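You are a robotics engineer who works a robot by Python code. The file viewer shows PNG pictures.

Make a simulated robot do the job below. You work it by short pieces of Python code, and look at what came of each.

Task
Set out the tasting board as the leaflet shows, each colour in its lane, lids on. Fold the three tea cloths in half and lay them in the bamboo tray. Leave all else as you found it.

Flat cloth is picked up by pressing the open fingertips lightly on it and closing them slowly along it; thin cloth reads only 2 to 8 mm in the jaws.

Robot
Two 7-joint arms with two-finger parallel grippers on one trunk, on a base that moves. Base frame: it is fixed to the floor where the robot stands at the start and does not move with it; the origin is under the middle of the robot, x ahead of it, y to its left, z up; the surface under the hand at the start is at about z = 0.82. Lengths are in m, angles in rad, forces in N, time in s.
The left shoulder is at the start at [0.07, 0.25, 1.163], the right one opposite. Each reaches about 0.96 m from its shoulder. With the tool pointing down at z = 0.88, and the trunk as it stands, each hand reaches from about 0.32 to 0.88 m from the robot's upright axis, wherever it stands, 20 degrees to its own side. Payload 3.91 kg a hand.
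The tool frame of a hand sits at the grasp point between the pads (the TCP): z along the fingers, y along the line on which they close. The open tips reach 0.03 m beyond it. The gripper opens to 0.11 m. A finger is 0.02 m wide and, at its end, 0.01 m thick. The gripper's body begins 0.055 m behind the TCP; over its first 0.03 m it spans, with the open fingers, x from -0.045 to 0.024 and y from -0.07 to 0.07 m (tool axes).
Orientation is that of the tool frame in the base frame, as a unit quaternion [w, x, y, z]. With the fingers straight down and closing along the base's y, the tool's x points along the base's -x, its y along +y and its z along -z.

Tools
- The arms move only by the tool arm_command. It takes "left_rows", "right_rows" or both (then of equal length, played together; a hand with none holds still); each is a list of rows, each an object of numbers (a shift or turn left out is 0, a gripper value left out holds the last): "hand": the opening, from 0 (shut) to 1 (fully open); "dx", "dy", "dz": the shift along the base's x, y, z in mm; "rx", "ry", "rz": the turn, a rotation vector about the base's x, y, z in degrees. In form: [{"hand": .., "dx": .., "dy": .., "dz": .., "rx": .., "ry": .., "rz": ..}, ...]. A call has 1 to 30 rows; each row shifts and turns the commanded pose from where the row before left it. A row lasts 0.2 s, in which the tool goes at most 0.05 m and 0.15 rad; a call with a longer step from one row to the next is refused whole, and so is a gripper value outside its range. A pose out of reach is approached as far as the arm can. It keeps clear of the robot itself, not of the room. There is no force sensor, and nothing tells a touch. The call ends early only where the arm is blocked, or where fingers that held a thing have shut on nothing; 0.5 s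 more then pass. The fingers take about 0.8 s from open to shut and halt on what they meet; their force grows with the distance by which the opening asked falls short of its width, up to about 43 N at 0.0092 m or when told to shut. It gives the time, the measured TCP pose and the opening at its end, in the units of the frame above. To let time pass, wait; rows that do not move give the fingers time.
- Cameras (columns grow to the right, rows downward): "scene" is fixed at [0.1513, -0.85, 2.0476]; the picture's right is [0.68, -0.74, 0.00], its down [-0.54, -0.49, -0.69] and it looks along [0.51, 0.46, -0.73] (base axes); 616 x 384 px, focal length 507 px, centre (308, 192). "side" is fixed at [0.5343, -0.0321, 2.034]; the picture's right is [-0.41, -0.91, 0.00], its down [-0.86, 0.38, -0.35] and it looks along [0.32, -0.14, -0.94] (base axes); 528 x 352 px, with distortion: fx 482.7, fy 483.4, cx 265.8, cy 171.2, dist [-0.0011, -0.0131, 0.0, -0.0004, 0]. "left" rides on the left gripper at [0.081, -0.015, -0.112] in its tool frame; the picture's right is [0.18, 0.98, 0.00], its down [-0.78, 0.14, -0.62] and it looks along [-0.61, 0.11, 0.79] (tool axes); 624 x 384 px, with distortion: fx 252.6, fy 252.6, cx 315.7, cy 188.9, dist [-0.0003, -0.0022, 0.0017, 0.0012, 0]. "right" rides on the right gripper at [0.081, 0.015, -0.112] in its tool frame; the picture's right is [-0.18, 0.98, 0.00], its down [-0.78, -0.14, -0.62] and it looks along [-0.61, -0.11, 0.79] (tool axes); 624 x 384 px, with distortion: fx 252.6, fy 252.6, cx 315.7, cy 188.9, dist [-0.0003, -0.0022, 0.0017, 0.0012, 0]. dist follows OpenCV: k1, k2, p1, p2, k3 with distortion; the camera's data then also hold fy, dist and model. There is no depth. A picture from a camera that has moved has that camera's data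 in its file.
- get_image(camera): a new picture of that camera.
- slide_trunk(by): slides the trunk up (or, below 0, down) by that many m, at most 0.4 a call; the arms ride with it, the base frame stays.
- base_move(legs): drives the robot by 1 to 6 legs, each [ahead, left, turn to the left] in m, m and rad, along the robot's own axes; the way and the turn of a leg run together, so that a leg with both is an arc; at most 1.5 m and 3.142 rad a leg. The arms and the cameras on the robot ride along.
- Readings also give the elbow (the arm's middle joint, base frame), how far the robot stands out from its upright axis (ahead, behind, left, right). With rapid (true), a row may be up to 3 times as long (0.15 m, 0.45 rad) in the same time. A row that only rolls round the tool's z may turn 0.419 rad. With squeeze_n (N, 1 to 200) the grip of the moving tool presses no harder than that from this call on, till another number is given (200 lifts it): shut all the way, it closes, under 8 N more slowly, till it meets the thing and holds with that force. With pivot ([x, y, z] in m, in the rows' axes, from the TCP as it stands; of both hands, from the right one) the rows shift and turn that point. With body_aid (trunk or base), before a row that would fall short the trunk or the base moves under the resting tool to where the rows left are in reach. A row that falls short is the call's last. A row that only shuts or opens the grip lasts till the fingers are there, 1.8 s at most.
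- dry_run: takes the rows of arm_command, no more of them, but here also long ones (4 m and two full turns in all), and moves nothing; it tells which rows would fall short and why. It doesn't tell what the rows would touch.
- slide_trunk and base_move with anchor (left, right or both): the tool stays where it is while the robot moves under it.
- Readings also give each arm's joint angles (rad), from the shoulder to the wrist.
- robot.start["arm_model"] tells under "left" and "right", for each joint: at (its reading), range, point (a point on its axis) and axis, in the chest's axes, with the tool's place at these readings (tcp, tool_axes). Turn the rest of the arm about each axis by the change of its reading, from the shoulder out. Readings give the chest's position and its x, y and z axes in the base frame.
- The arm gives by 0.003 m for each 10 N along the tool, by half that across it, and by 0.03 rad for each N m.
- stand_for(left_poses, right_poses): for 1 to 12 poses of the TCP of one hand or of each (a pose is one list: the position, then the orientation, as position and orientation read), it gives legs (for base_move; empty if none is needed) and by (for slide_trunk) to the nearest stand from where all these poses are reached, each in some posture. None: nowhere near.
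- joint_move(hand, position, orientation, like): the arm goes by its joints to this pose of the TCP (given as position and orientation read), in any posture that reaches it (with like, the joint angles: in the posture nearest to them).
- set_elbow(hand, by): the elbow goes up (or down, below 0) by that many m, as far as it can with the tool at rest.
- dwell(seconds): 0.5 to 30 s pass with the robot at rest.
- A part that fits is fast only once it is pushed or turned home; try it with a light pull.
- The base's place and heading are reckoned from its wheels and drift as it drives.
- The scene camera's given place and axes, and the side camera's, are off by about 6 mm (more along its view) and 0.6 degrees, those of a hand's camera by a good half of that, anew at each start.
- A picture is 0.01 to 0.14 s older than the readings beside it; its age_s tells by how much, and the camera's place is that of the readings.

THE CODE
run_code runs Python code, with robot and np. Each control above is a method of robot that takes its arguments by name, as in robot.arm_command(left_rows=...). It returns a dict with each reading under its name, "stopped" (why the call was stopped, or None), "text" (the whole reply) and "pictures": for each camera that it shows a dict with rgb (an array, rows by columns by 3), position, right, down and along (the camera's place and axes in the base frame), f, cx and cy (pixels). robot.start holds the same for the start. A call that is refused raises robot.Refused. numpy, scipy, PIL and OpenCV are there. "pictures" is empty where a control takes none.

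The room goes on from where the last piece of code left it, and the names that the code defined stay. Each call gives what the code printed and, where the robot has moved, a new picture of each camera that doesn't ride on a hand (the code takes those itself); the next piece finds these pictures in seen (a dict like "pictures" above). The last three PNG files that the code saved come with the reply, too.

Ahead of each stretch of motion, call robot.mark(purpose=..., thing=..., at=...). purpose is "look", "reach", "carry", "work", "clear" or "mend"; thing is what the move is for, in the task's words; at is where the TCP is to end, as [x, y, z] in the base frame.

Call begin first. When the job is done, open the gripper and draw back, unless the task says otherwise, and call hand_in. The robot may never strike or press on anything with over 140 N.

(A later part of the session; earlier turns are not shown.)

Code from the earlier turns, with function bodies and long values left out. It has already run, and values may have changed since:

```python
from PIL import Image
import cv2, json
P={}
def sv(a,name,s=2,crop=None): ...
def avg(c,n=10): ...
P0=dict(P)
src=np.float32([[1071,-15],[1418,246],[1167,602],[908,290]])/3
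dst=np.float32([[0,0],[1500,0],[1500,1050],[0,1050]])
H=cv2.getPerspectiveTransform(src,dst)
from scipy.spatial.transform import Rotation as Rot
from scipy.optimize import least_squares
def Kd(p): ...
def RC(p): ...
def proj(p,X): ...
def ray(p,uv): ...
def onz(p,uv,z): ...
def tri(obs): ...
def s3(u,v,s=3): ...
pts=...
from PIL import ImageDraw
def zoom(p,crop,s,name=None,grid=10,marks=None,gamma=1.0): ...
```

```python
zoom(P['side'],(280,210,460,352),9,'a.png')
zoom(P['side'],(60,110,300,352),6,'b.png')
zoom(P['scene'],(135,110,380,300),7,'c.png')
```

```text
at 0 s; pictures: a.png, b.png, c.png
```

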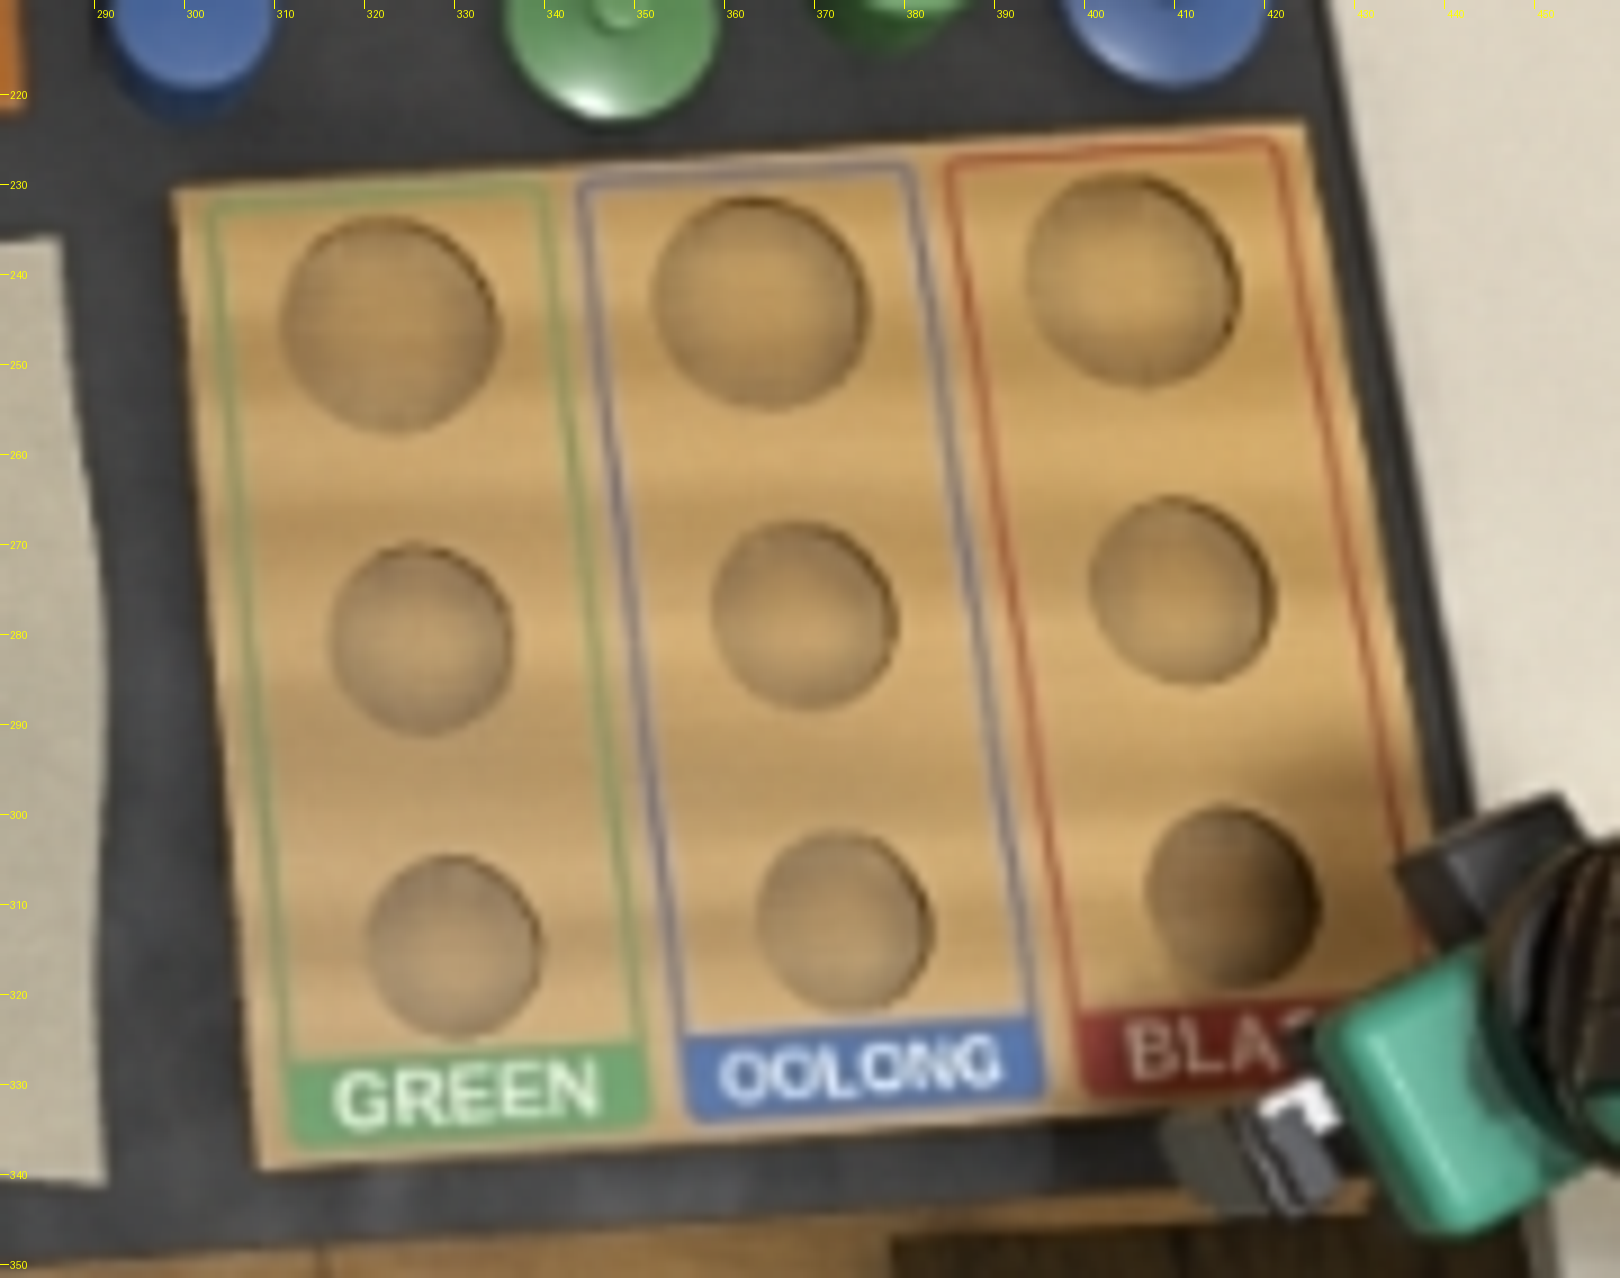

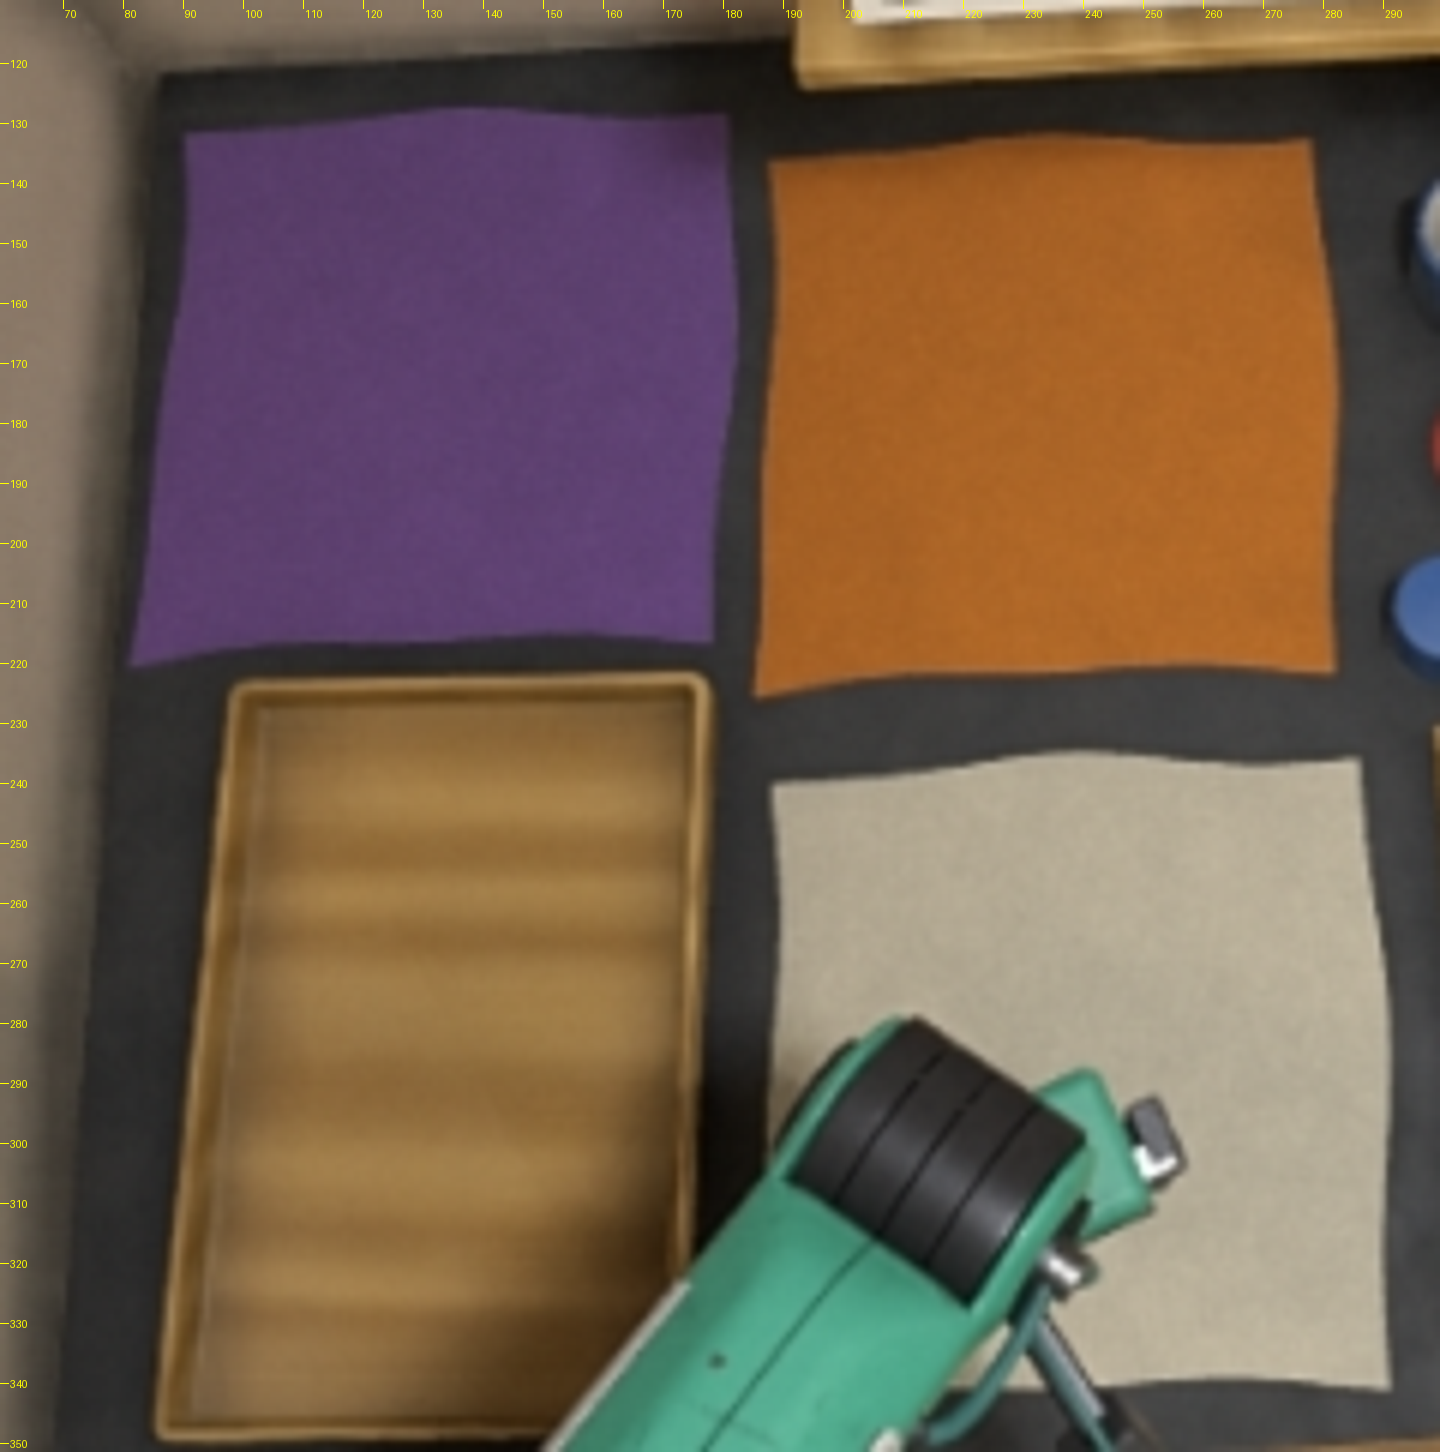

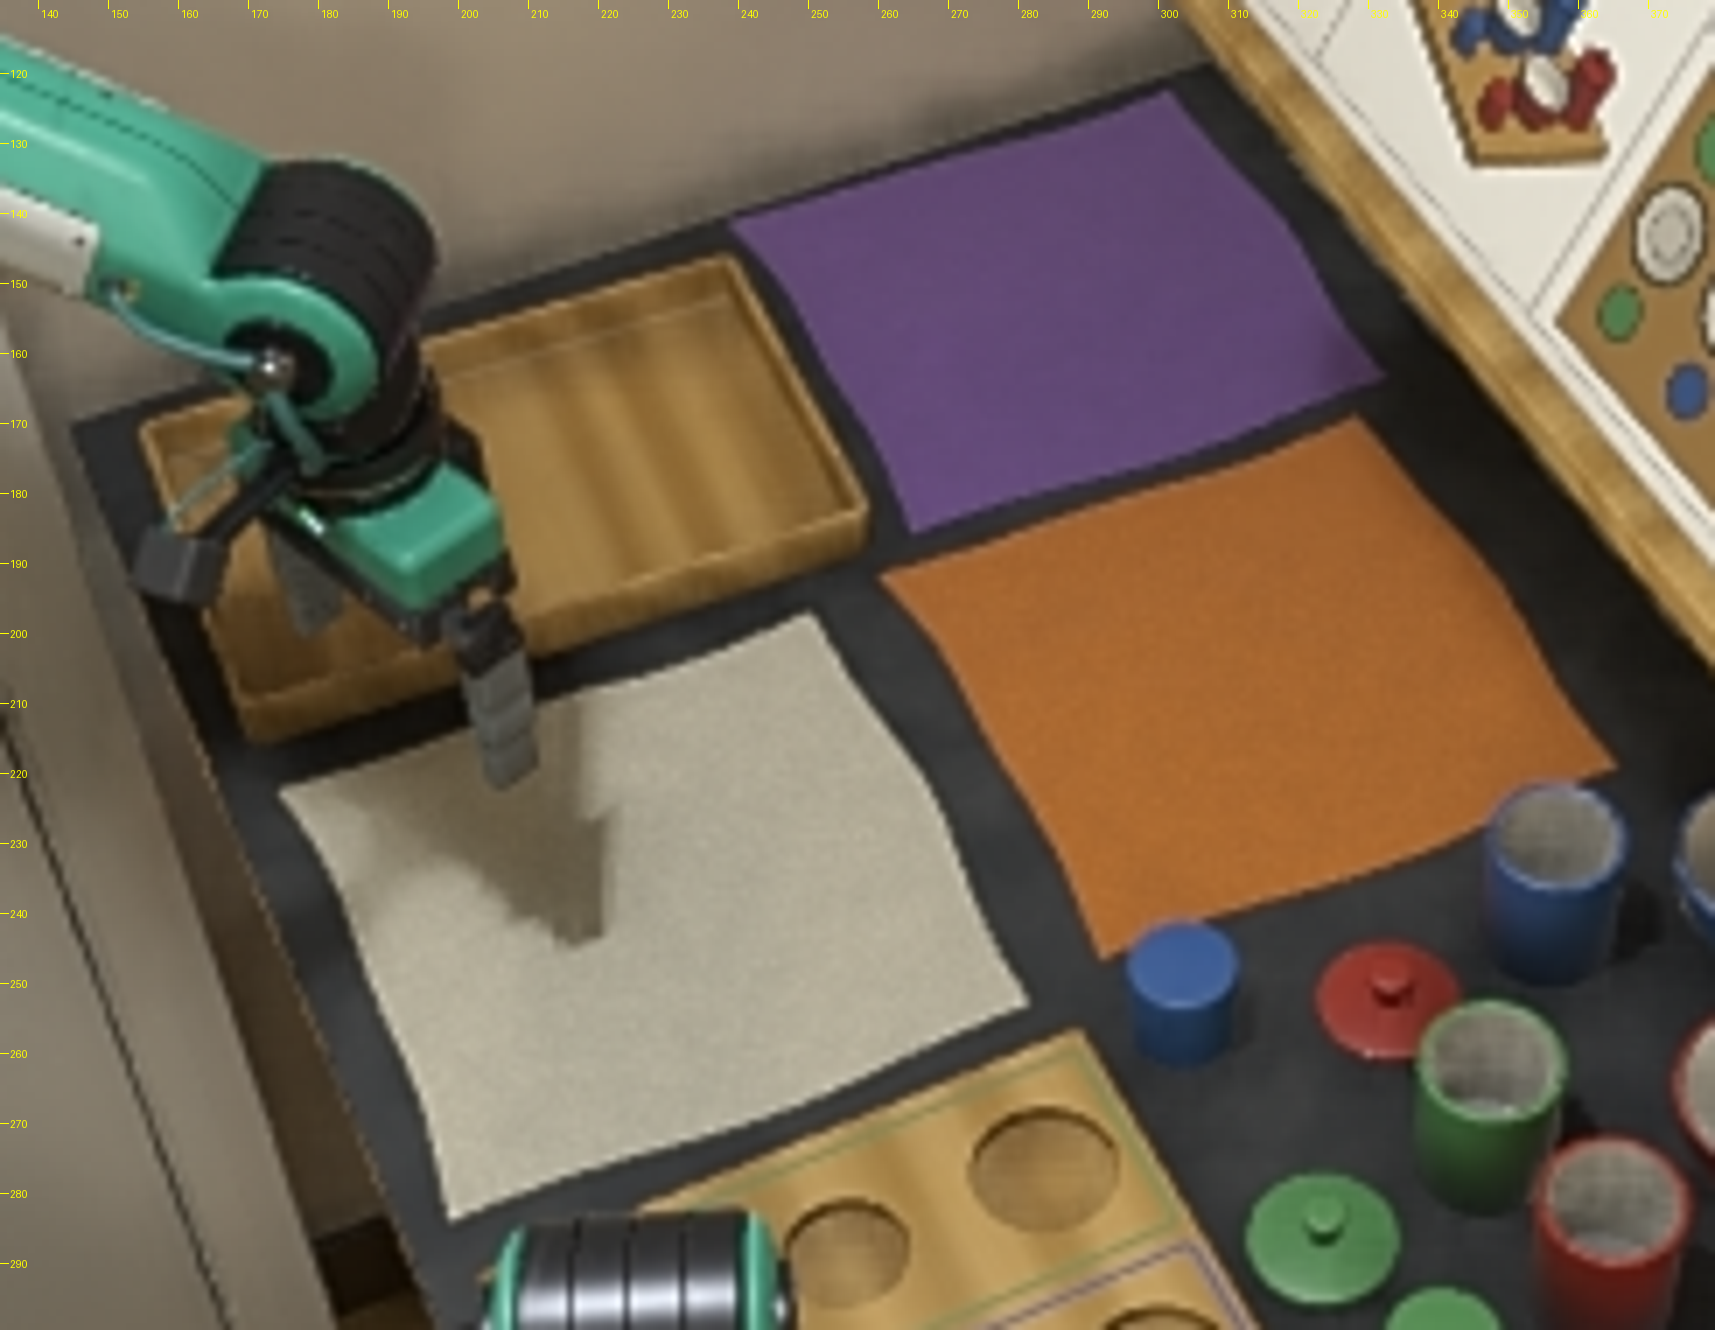

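```python
def Z(x0,y0,s): return lambda X,Y: np.array([X/s-.5+x0,Y/s-.5+y0])
sa=Z(230,200,7);sc=Z(135,110,7);da=Z(280,210,9);db=Z(60,110,6);rz=Z(230,30,4);lz=Z(0,0,3)
do=Z(280,105,7)
OBS={ # name: (plane, {cam:uv})
'bFL':('b',{'scene':sa(413,399),'side':da(173,190),'left':lz(309,466)}),
'bFR':('b',{'scene':sa(799,1047),'side':da(1304,122)}),
'bNL':('b',{'side':da(258,1171),'right':rz(1290,417)}),
'bNR':('b',{'right':rz(133,199)}),
'Gb':('b',{'scene':sa(379,539),'side':da(390,325)}),
'Bb':('b',{'scene':sa(495,744),'side':da(761,304)}),
'Rb':('b',{'scene':sa(622,968),'side':da(1133,280)}),
'Gm':('b',{'scene':sa(183,622),'side':da(423,640)}),
'Bm':('b',{'scene':sa(290,836),'side':da(805,616),'right':rz(587,689)}),
'Rm':('b',{'scene':sa(409,1068),'side':da(1183,591),'right':rz(283,647)}),
'Gf':('b',{'side':da(455,948)}),
'Bf':('b',{'side':da(845,922)}),
'Rf':('b',{'side':da(1233,897),'right':rz(325,428)}),
'lblB_L':('b',{'side':da(684,1036),'right':rz(866,432)}),
'lblB_R':('b',{'side':da(1035,1016),'right':rz(548,378)}),
'lblG_L':('b',{'side':da(286,1061),'right':rz(1196,491)}),
'lblG_R':('b',{'side':da(640,1040),'right':rz(903,440)}),
'lblR_L':('b',{'side':da(1076,1013),'right':rz(509,370)}),
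'pFL':('c',{'scene':sc(1169,90),'side':db(184,133)}),
'pNL':('c',{'scene':sc(729,219),'side':db(130,667)}),
'pNR':('c',{'scene':sc(912,535),'side':db(713,643)}),
'pFR':('c',{'scene':sc(1387,376),'side':db(727,114)}),
'oNL':('c',{'scene':sc(877,575),'side':db(754,697)}),
'oFL':('c',{'scene':sc(1356,414),'side':db(768,160)}),
'oFR':('c',{'scene':sa(953,138),'side':db(1312,139)}),
'oNR':('c',{'scene':sa(436,330),'side':db(1337,673)}),
'wFL':('c',{'scene':sc(811,610),'side':db(772,786)}),
'wFR':('c',{'scene':sc(1030,1004),'side':db(1360,758),'left':lz(419,467)}),
'wNL':('c',{'scene':sc(277,792),'left':lz(1269,281)}),
'wNR':('c',{'scene':sc(450,1222),'side':db(1392,1390),'right':rz(1367,412)}),
'matNL':('m',{'scene':sc(71,426),'left':lz(1725,548)}),
'matFR':('m',{'scene':sa(1590,722)}),
'matFL':('m',{'side':db(160,75)}),
'matNR':('m',{'right':rz(91,87)}),
'tinB':('t',{'scene':sa(518,334),'side':do(150,742),'left':lz(238,562)}),
'tinG':('t',{'scene':sa(779,711),'side':do(707,688)}),
'tinR':('t',{'scene':sa(1042,805),'side':do(895,501)}),
'cupB':('u',{'scene':sa(891,205),'side':do(192,298),'left':lz(130,797)}),
'cupG':('u',{'scene':sa(827,429),'side':do(450,493)}),
'cupR':('u',{'scene':sa(948,570),'side':do(659,459)}),
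'bowlR':('w',{'scene':sa(1119,463),'side':do(565,245)}),
'bowlG':('w',{'scene':sa(1292,663),'side':do(841,212)}),
'bowlB':('w',{'scene':sa(1111,226)}),
'leafBL':(None,{'scene':s3(908,290),'side':s3(608,340)}),
'leafBR':(None,{'scene':s3(1167,602),'side':s3(1276,303)}),
}
def corr(p,d):
    R,C=RC(p); R2=R@Rot.from_rotvec(d[3:]).as_matrix().T
    q=dict(p); q['right'],q['down'],q['along']=R2; q['position']=C+d[:3]; return q
cams=['scene','side','left','right']; planes={'b':.84,'c':.825,'m':.822,'t':.87,'u':.895,'w':.875}
names=list(OBS)
X0=[]
for n in names:
    pl,o=OBS[n]
    X0.append(onz(P[list(o)[0]],o[list(o)[0]],planes[pl])[0] if pl else tri([(P[c],o[c]) for c in o])[0])
def unpack(x):
    D=x[:24].reshape(4,6); zs=dict(zip(planes,x[24:30])); X=x[30:].reshape(-1,3); return D,zs,X
def res(x):
    D,zs,X=unpack(x); r=[]
    Q={c:corr(P0[c],D[i]) for i,c in enumerate(cams)}
    for i,c in enumerate(cams):
        sp,sr=(.005,np.radians(.5)) if i<2 else (.0035,np.radians(.4))
        r+=list(D[i,:3]/sp)+list(D[i,3:]/sr)
    for n,Xi in zip(names,X):
        pl,o=OBS[n]
        if pl: r.append((Xi[2]-zs[pl])/.0003)
        for c in o: r+=list((proj(Q[c],Xi)[0]-o[c])/(.25 if c in cams[:2] else .6))
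    r.append((zs['c']-zs['m']-.002)/.001)
    return np.array(r)
sol=least_squares(res,np.r_[np.zeros(24),list(planes.values()),np.ravel(X0)],x_scale=.001,loss='soft_l1')
D,zs,X=unpack(sol.x); print(np.c_[D[:,:3]*1000,np.degrees(D[:,3:])],zs)
Q={c:corr(P0[c],D[i]) for i,c in enumerate(cams)}
W=dict(zip(names,X))
for n in names: print(n,W[n],{c:np.round(proj(Q[c],W[n])[0]-uv,1).tolist() for c,uv in OBS[n][1].items()})
```

```text
[[ 0.8074  1.0291 -8.5162 -0.2581 -0.1792 -0.1988]
 [ 0.9541 -0.3708  2.8799  0.0681  0.0341 -0.1515]
 [ 2.3925  2.2049  0.5258 -0.0551 -0.3086  0.4403]
 [-4.785  -2.7829  0.3721 -0.3079  0.105   0.018 ]] {'b': np.float64(0.8408596520675323), 'c': np.float64(0.8241630659685618), 'm': np.float64(0.8221610267917292), 't': np.float64(0.8667106303697313), 'u': np.float64(0.8919438535539977), 'w': np.float64(0.8767250637931793)}
bFL [ 0.7634 -0.225   0.8409] {'scene': [0.1, -0.2], 'side': [0.1, -0.0], 'left': [0.1, -0.4]}
bFR [ 0.6504 -0.5251  0.8409] {'scene': [-0.1, 0.0], 'side': [0.0, -0.1]}
bNL [ 0.5196 -0.1333  0.8408] {'side': [0.1, -0.1], 'right': [0.3, -0.0]}
bNR [ 0.4063 -0.4336  0.8409] {'right': [-0.0, 0.0]}
Gb [ 0.7041 -0.2632  0.8409] {'scene': [0.1, 0.0], 'side': [-0.1, 0.1]}
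Bb [ 0.6672 -0.3605  0.8408] {'scene': [-0.0, -0.1], 'side': [0.1, -0.0]}
Rb [ 0.6306 -0.4581  0.8409] {'scene': [0.1, 0.0], 'side': [-0.0, 0.0]}
Gm [ 0.6237 -0.2332  0.8409] {'scene': [-0.1, 0.1], 'side': [-0.0, -0.1]}
Bm [ 0.5866 -0.3305  0.8409] {'scene': [-0.0, -0.0], 'side': [-0.0, 0.1], 'right': [-0.3, 0.1]}
Rm [ 0.5503 -0.4277  0.8409] {'scene': [0.1, 0.0], 'side': [0.0, 0.1], 'right': [0.2, 0.2]}
Gf [ 0.5483 -0.2049  0.8409] {'side': [0.0, -0.0]}
Bf [ 0.5118 -0.3023  0.8409] {'side': [-0.0, -0.0]}
Rf [ 0.4751 -0.3993  0.8408] {'side': [-0.0, 0.1], 'right': [-0.1, 0.2]}
lblB_L [ 0.5036 -0.2497  0.8409] {'side': [-0.0, 0.1], 'right': [-0.2, 0.2]}
lblB_R [ 0.4706 -0.3366  0.8409] {'side': [-0.0, -0.1], 'right': [0.0, -0.4]}
lblG_L [ 0.5408 -0.1516  0.8408] {'side': [0.0, 0.1], 'right': [-0.0, 0.3]}
lblG_R [ 0.5077 -0.2389  0.8409] {'side': [0.0, -0.0], 'right': [0.0, -0.1]}
lblR_L [ 0.4667 -0.3469  0.8409] {'side': [0.0, -0.1], 'right': [0.1, -0.2]}
pFL [1.2545 0.1789 0.8241] {'scene': [0.0, -0.2], 'side': [0.1, 0.1]}
pNL [1.0205 0.2742 0.8242] {'scene': [-0.1, 0.1], 'side': [-0.0, -0.1]}
pNR [0.927  0.0413 0.8241] {'scene': [0.2, -0.2], 'side': [0.0, 0.2]}
pFR [ 1.1618 -0.0534  0.8241] {'scene': [-0.3, 0.1], 'side': [0.0, -0.2]}
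oNL [0.8974 0.0338 0.8242] {'scene': [0.3, -0.1], 'side': [-0.0, 0.2]}
oFL [ 1.1315 -0.0615  0.8242] {'scene': [0.3, 0.2], 'side': [-0.2, 0.1]}
oFR [ 1.0389 -0.2949  0.8241] {'scene': [-0.1, -0.2], 'side': [0.1, -0.0]}
oNR [ 0.8047 -0.1989  0.8242] {'scene': [0.2, -0.1], 'side': [0.0, 0.2]}
wFL [0.859  0.0404 0.8242] {'scene': [-0.1, 0.3], 'side': [-0.1, -0.1]}
wFR [ 0.7676 -0.1923  0.8241] {'scene': [0.0, -0.2], 'side': [-0.1, -0.0], 'left': [-0.2, -0.5]}
wNL [0.6247 0.1355 0.8241] {'scene': [0.1, -0.2], 'left': [-0.0, -0.3]}
wNR [ 0.5325 -0.0968  0.8242] {'scene': [-0.0, 0.0], 'side': [-0.1, -0.0], 'right': [-0.2, -0.2]}
matNL [0.6998 0.3984 0.8222] {'scene': [-0.1, 0.1], 'left': [-0.1, 0.4]}
matFR [ 0.9719 -0.6624  0.8222] {'scene': [-0.0, 0.0]}
matFL [1.2892 0.1808 0.8222] {'side': [0.0, 0.0]}
matNR [ 0.3834 -0.4403  0.8222] {'right': [-0.0, 0.0]}
tinB [ 0.8023 -0.2481  0.8667] {'scene': [-0.0, 0.1], 'side': [0.1, 0.1], 'left': [0.2, 2.2]}
tinG [ 0.7387 -0.4404  0.8667] {'scene': [-0.1, -0.0], 'side': [0.1, -0.1]}
tinR [ 0.7736 -0.538   0.8667] {'scene': [-0.1, 0.1], 'side': [-0.1, -0.1]}
cupB [ 0.9429 -0.3303  0.892 ] {'scene': [0.2, 0.0], 'side': [-0.0, 0.2], 'left': [0.1, 0.3]}
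cupG [ 0.8365 -0.3821  0.892 ] {'scene': [-0.0, 0.0], 'side': [-0.0, -0.0]}
cupR [ 0.8171 -0.4574  0.8919] {'scene': [-0.0, -0.1], 'side': [0.1, -0.0]}
bowlR [ 0.911  -0.4718  0.8767] {'scene': [0.0, 0.1], 'side': [-0.1, -0.0]}
bowlG [ 0.8807 -0.5738  0.8767] {'scene': [-0.2, 0.0], 'side': [0.1, -0.2]}
bowlB [ 1.0068 -0.398   0.8767] {'scene': [-0.0, 0.0]}
leafBL [ 0.9642 -0.0943  1.2325] {'scene': [-0.2, 0.1], 'side': [0.0, -0.2]}
leafBR [ 0.816  -0.4856  1.2332] {'scene': [0.1, -0.1], 'side': [-0.0, 0.1]}
at 0 s; pictures: none, as the robot has not moved
```

```python
from scipy.ndimage import map_coordinates, gaussian_filter
TH=np.radians(-20.62); U=np.array([np.cos(TH),np.sin(TH),0]); V=np.array([-np.sin(TH),np.cos(TH),0]); EZ=np.array([0,0,1.])
def T(X): X=np.array(X,float); return np.stack([X@U,X@V,X[...,2]],-1)
def B(u,v,z): return u*U+v*V+z*EZ
def circ(c,r,n=72,a=None):
    a=np.linspace(0,2*np.pi,n,endpoint=False) if a is None else a
    return np.array(c)+r*np.c_[np.cos(a),np.sin(a),0*a]
def edges(p,c,r,a=None,w=2.0,sig=0.5,outer=False):
    a=np.linspace(0,2*np.pi,72,endpoint=False) if a is None else a
    uv=proj(p,circ(c,r,a=a)); t=proj(p,circ(c,r,a=a+.01))-uv; n=np.c_[t[:,1],-t[:,0]]; n/=np.linalg.norm(n,axis=1)[:,None]
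    sg=np.sign(((proj(p,circ(c,r*1.05,a=a))-uv)*n).sum(1)); n*=sg[:,None]
    im=gaussian_filter(p['rgb'].astype(float),(sig,sig,0))
    s=np.arange(-w-.1,w+.11,.1); S=uv[:,None]+s[None,:,None]*n[:,None]
    v=np.stack([map_coordinates(im[...,k],[S[...,1],S[...,0]],order=3,mode='nearest') for k in range(3)],-1)
    g=np.linalg.norm(v[:,2:]-v[:,:-2],axis=-1)/.2; k=g.argmax(1); ok=(k>0)&(k<g.shape[1]-1)
    return (uv+s[1:-1][k][:,None]*n)[ok],g.max(1)[ok]
def fitcirc(views,c,r,fixz=True,fixr=False,w=2.0,it=2,a=None):
    c=np.array(c,float)
    for i in range(it):
        E=[(p,edges(p,c,r,w=w if i==0 else min(w,1.5),a=a)[0]) for p in views]
        def f(x):
            z=c[2] if fixz else x[2]; rr=r if fixr else x[3]; out=[]
            for p,e in E:
                Y=onz(p,e,z); out+=list(np.linalg.norm(Y[:,:2]-x[:2],axis=1)-rr)
            return np.array(out)*1000
        s=least_squares(f,np.r_[c,r],x_scale=.001,loss='cauchy',f_scale=.4)
        c=np.array([s.x[0],s.x[1],c[2] if fixz else s.x[2]]); r=r if fixr else s.x[3]
    return c,r,np.median(np.abs(s.fun))
M={}
for n,r in [('Gb',.03),('Bb',.03),('Rb',.03),('Gm',.025),('Bm',.025),('Rm',.025),('Gf',.024),('Bf',.024),('Rf',.024),('tinB',.022),('tinG',.022),('tinR',.022),('cupB',.028),('cupG',.028),('cupR',.028),('bowlR',.043),('bowlG',.043),('bowlB',.043)]:
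    vs=[Q['side']] if n[1]=='f' else [Q['scene'],Q['side']]
    c,r,e=fitcirc(vs,W[n],r,w=1.5); M[n]=(c,r); print(n,c,T(c),round(r*2000,1),round(e,2))
for n,a,b in [('lidR',sa(723,370),do(212,557)),('lidG',sa(658,609),do(476,748)),('lidB',sa(864,939),do(905,722))]:
    X,e=tri([(Q['scene'],a),(Q['side'],b)]); c,r,e=fitcirc([Q['scene'],Q['side']],X,.03,fixz=False); M[n]=(c,r); print(n,X,c,T(c),round(r*2000,1),round(e,2))
for n,a,b in [('knR',sa(727,349),do(217,541)),('knG',sa(660,579),do(483,735)),('knB',sa(867,910),do(919,708))]:
    print(n,tri([(Q['scene'],a),(Q['side'],b)]))
for n in W:
    if n[0] in 'pwom' or n[:2] in('bF','bN'): print(n,T(W[n]))
mk=lambda p:[proj(p,circ(*M[n])) for n in M]
zoom(Q['scene'],(230,200,470,384),7,'a.png',marks=mk(Q['scene']))
zoom(Q['side'],(280,105,450,235),9,'b.png',marks=mk(Q['side']))
zoom(Q['left'],(0,0,150,300),5,'c.png',marks=mk(Q['left']))
```

```text
Gb [ 0.7043 -0.2632  0.8409] [0.7519 0.0017 0.8409] 60.8 0.27
Bb [ 0.6674 -0.3605  0.8408] [ 0.7516 -0.1024  0.8408] 60.6 0.25
Rb [ 0.6307 -0.458   0.8409] [ 0.7516 -0.2065  0.8409] 60.7 0.25
Gm [ 0.6234 -0.2329  0.8409] [0.6655 0.0015 0.8409] 50.9 0.28
Bm [ 0.5868 -0.3304  0.8409] [ 0.6656 -0.1026  0.8409] 50.8 0.25
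Rm [ 0.5503 -0.4276  0.8409] [ 0.6656 -0.2064  0.8409] 50.7 0.24
Gf [ 0.5486 -0.2048  0.8409] [0.5856 0.0015 0.8409] 47.2 0.22
Bf [ 0.5117 -0.302   0.8409] [ 0.5853 -0.1025  0.8409] 47.1 0.21
Rf [ 0.4752 -0.3994  0.8408] [ 0.5854 -0.2064  0.8408] 46.3 0.2
tinB [ 0.8022 -0.248   0.8667] [0.8382 0.0504 0.8667] 44.5 0.27
tinG [ 0.7389 -0.4404  0.8667] [ 0.8466 -0.152   0.8667] 44.8 0.26
tinR [ 0.7736 -0.5385  0.8667] [ 0.9137 -0.2315  0.8667] 44.8 0.27
cupB [ 0.9416 -0.3305  0.892 ] [0.9976 0.0223 0.892 ] 57.2 0.54
cupG [ 0.8356 -0.3824  0.892 ] [ 0.9167 -0.0636  0.892 ] 58.0 0.33
cupR [ 0.8162 -0.4578  0.8919] [ 0.9251 -0.141   0.8919] 56.5 0.6
bowlR [ 0.9112 -0.4714  0.8767] [ 1.0188 -0.1203  0.8767] 82.2 0.55
bowlG [ 0.8802 -0.5741  0.8767] [ 1.026  -0.2273  0.8767] 84.4 0.66
bowlB [ 1.0051 -0.3997  0.8767] [ 1.0814 -0.0202  0.8767] 82.8 0.67
lidR [ 0.8659 -0.3066  0.8327] [ 0.8661 -0.3068  0.8328] [0.9187 0.0178 0.8328] 60.0 0.27
lidG [ 0.7594 -0.3632  0.8317] [ 0.7595 -0.363   0.8322] [ 0.8387 -0.0723  0.8322] 60.2 0.26
lidB [ 0.7034 -0.5132  0.8312] [ 0.7032 -0.513   0.8321] [ 0.8388 -0.2325  0.8321] 60.0 0.24
knR (array([ 0.8666, -0.3076,  0.8477]), [array([ 0.1, -0. ]), array([-0. ,  0.1])])
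knG (array([ 0.7596, -0.3626,  0.8518]), [array([-0.2,  0.1]), array([ 0. , -0.3])])
knB (array([ 0.7033, -0.5124,  0.852 ]), [array([-0.2,  0.1]), array([-0. , -0.2])])
bFL [0.7937 0.0583 0.8409]
bFR [ 0.7936 -0.2625  0.8409]
bNL [0.5333 0.0582 0.8408]
bNR [ 0.5329 -0.2627  0.8409]
pFL [1.1111 0.6092 0.8241]
pNL [0.8586 0.616  0.8242]
pNR [0.853  0.3651 0.8241]
pFR [1.1061 0.3592 0.8241]
oNL [0.828  0.3477 0.8242]
oFL [1.0807 0.3409 0.8242]
oFR [1.0762 0.0899 0.8241]
oNR [0.8232 0.0972 0.8242]
wFL [0.7898 0.3403 0.8242]
wFR [0.7861 0.0904 0.8241]
wNL [0.537  0.3468 0.8241]
wNR [0.5324 0.0969 0.8242]
matNL [0.5147 0.6193 0.8222]
matFR [ 1.143  -0.2777  0.8222]
matFL [1.1429 0.6232 0.8222]
matNR [ 0.5139 -0.277   0.8222]
at 0 s; pictures: a.png, b.png, c.png
```

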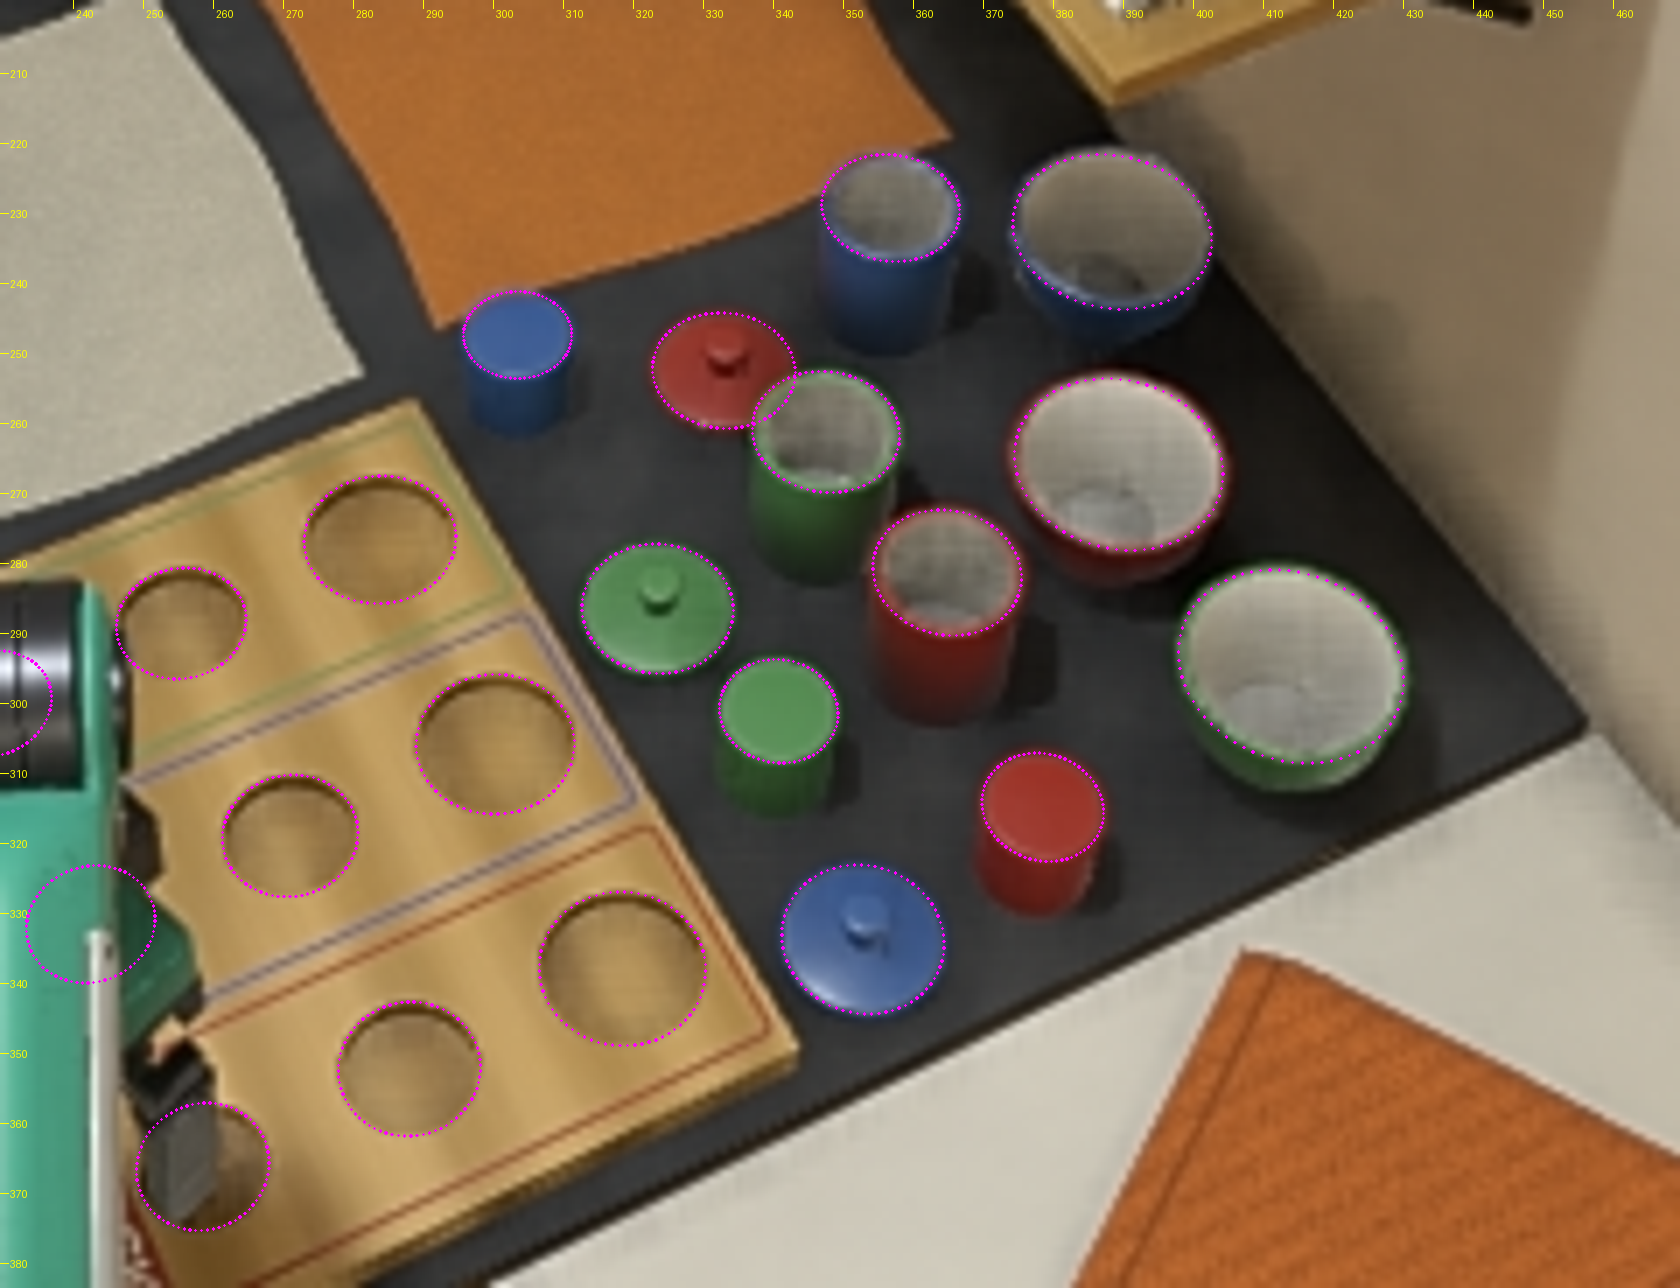

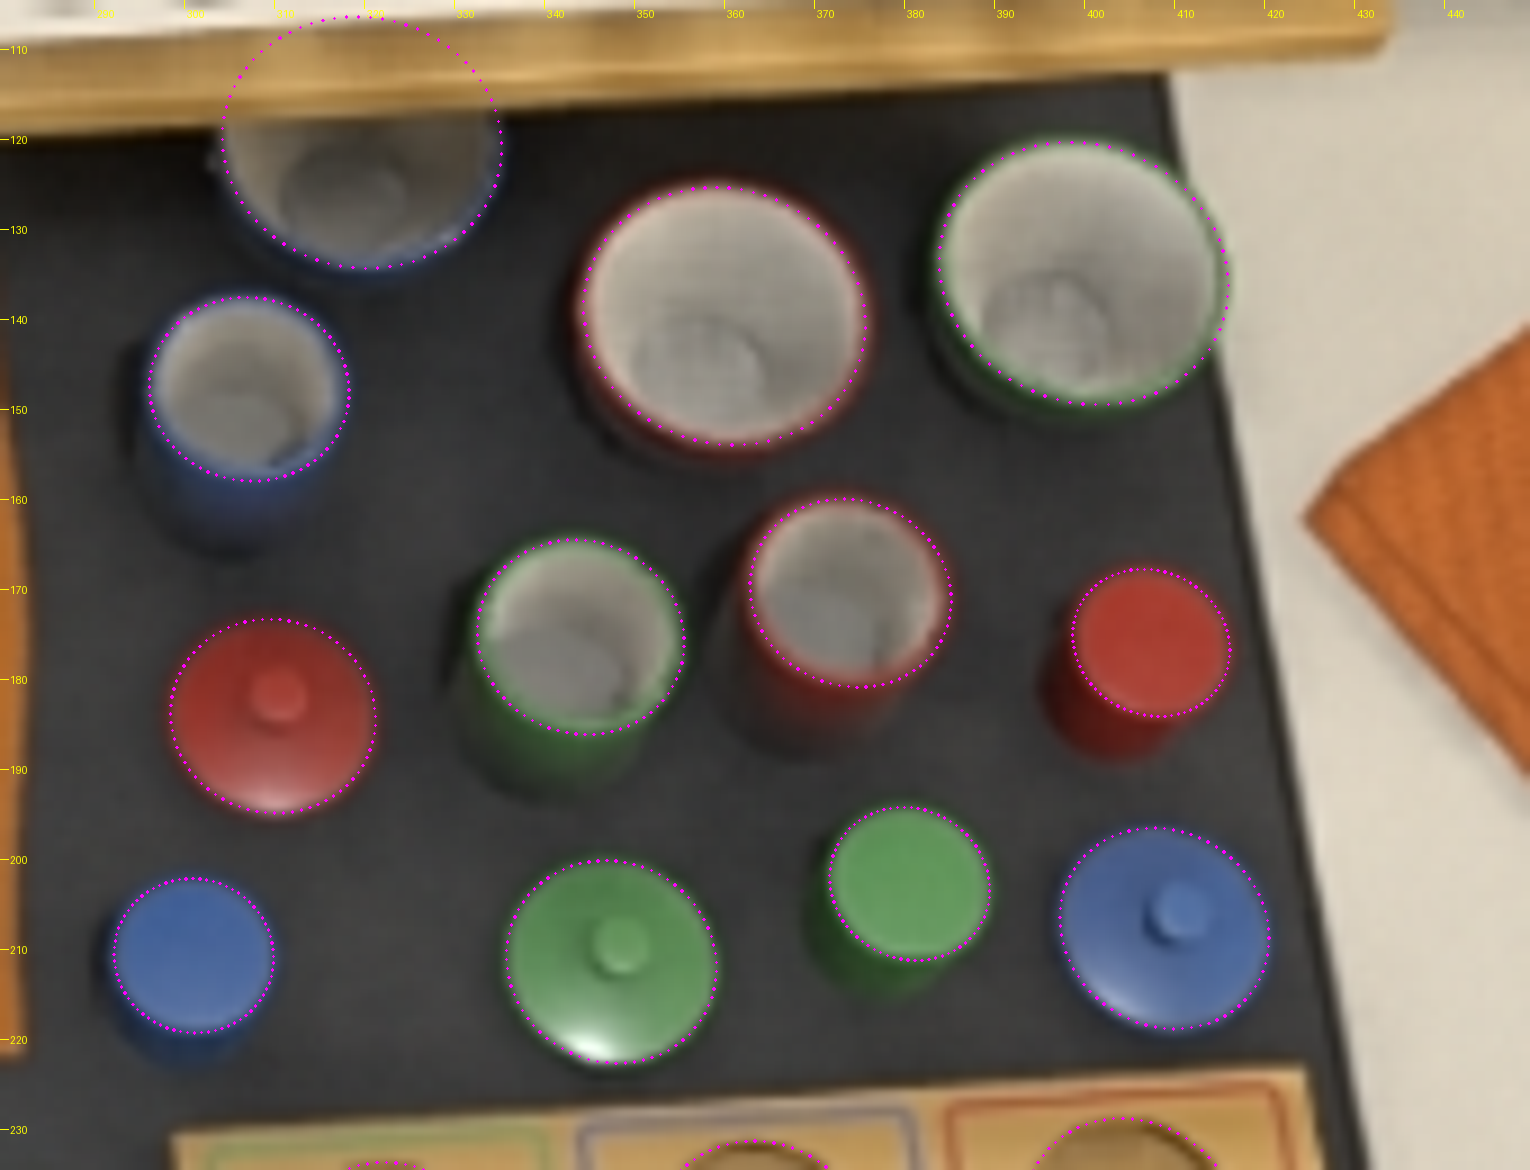

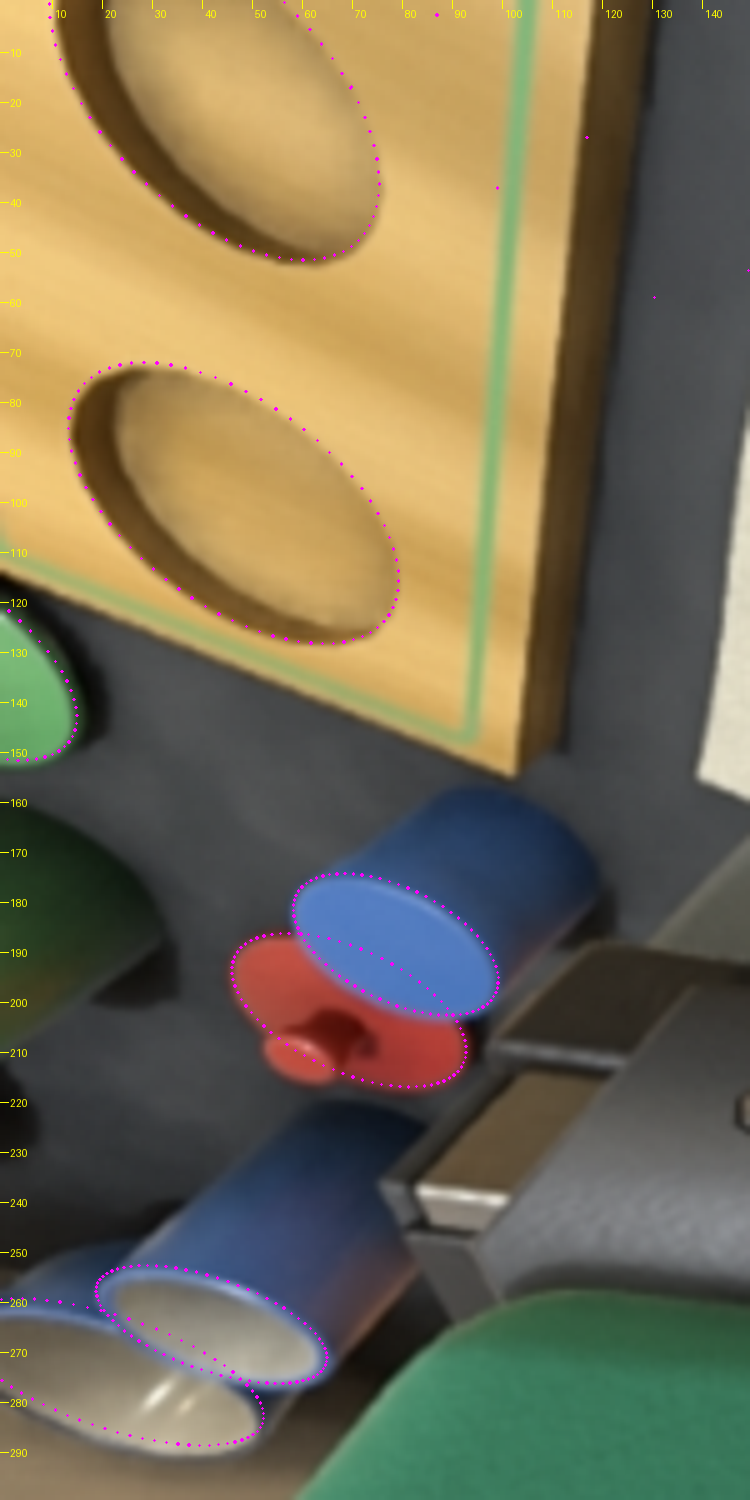

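```python
def ortho(p,z,u0,u1,v0,v1,s=1000,name=None,grid=.1):
    us=np.linspace(u1,u0,int((u1-u0)*s)); vs=np.linspace(v1,v0,int((v1-v0)*s))
    uu,vv=np.meshgrid(us,vs,indexing='ij'); X=uu[...,None]*U+vv[...,None]*V+z*EZ
    R,C=RC(p); ok=((X-C)@R[2])>.02
    uv=proj(p,X.reshape(-1,3)).reshape(*uu.shape,2).astype(np.float32); uv[~ok]=-10
    im=Image.fromarray(cv2.remap(p['rgb'],uv[...,0],uv[...,1],cv2.INTER_CUBIC)); d=ImageDraw.Draw(im)
    if grid:
        for a in np.arange(np.ceil(u0/grid)*grid,u1,grid):
            y=(u1-a)*s; d.line([0,y,10,y],fill=(255,255,0)); d.text((12,y-5),'%.2f'%a,fill=(255,255,0))
            for b in np.arange(np.ceil(v0/grid)*grid,v1,grid):
                x=(v1-b)*s; d.ellipse([x-1,y-1,x+1,y+1],fill=(0,255,255))
        for b in np.arange(np.ceil(v0/grid)*grid,v1,grid):
            x=(v1-b)*s; d.line([x,0,x,10],fill=(255,255,0)); d.text((x+2,10),'%.2f'%b,fill=(255,255,0))
    if name: im.save(name)
    return im
a=ortho(Q['scene'],.822,0,1.25,-.7,.8,600); b=ortho(Q['right'],.822,0,1.25,-.7,.8,600)
Image.fromarray(np.hstack([np.array(a),np.array(b)])).save('a.png')
a=ortho(Q['scene'],0,0,1.25,-.7,.8,600); b=ortho(Q['right'],0,0,1.25,-.7,.8,600)
Image.fromarray(np.hstack([np.array(a),np.array(b)])).save('b.png')
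zoom(Q['scene'],(0,120,260,384),5,'c.png',grid=20,gamma=.8)
for n,a,b in [('shelfR',s3(1168,636),s3(1303,325)),('shelfL',s3(886,292),s3(578,365))]:
    print(n,T(tri([(Q['scene'],a),(Q['side'],b)])[0]))
def onv(p,uv,v):
    C,D=ray(p,uv); return T(C+D*((v-C@V)/(D@V))[:,None])
def onu(p,uv,u):
    C,D=ray(p,uv); return T(C+D*((u-C@U)/(D@U))[:,None])
print('shelf back R',T(onz(Q['scene'],s3(1408,538),1.22)))
print('handle',onv(Q['scene'],[s3(155,548),s3(285,510)],.56),onv(Q['scene'],[s3(290,515)],.62))
print('bracket',onu(Q['scene'],[s3(1346,605),s3(1295,595)],1.15))
print('tray',T(tri([(Q['scene'],sc(728,257)),(Q['side'],db(234,685))])[0]),T(tri([(Q['scene'],sc(866,508)),(Q['side'],db(708,676))])[0]),T(tri([(Q['scene'],sc(141,426)),(Q['side'],db(158,1438)),(Q['left'],lz(1645,585))])[0]))
```

```text
shelfR [ 0.9247 -0.1864  1.2209]
shelfL [0.9246 0.2716 1.2212]
shelf back R [[ 1.1427 -0.1851  1.22  ]]
handle [[0.244  0.56   0.9427]
 [0.371  0.56   0.9404]] [[0.3705 0.62   0.881 ]]
bracket [[ 1.15   -0.1409  1.0971]
 [ 1.15   -0.0832  1.0535]]
tray [0.8402 0.5624 0.8485] [0.8301 0.362  0.8553] [0.5437 0.5746 0.8477]
at 0 s; pictures: a.png, b.png, c.png
```

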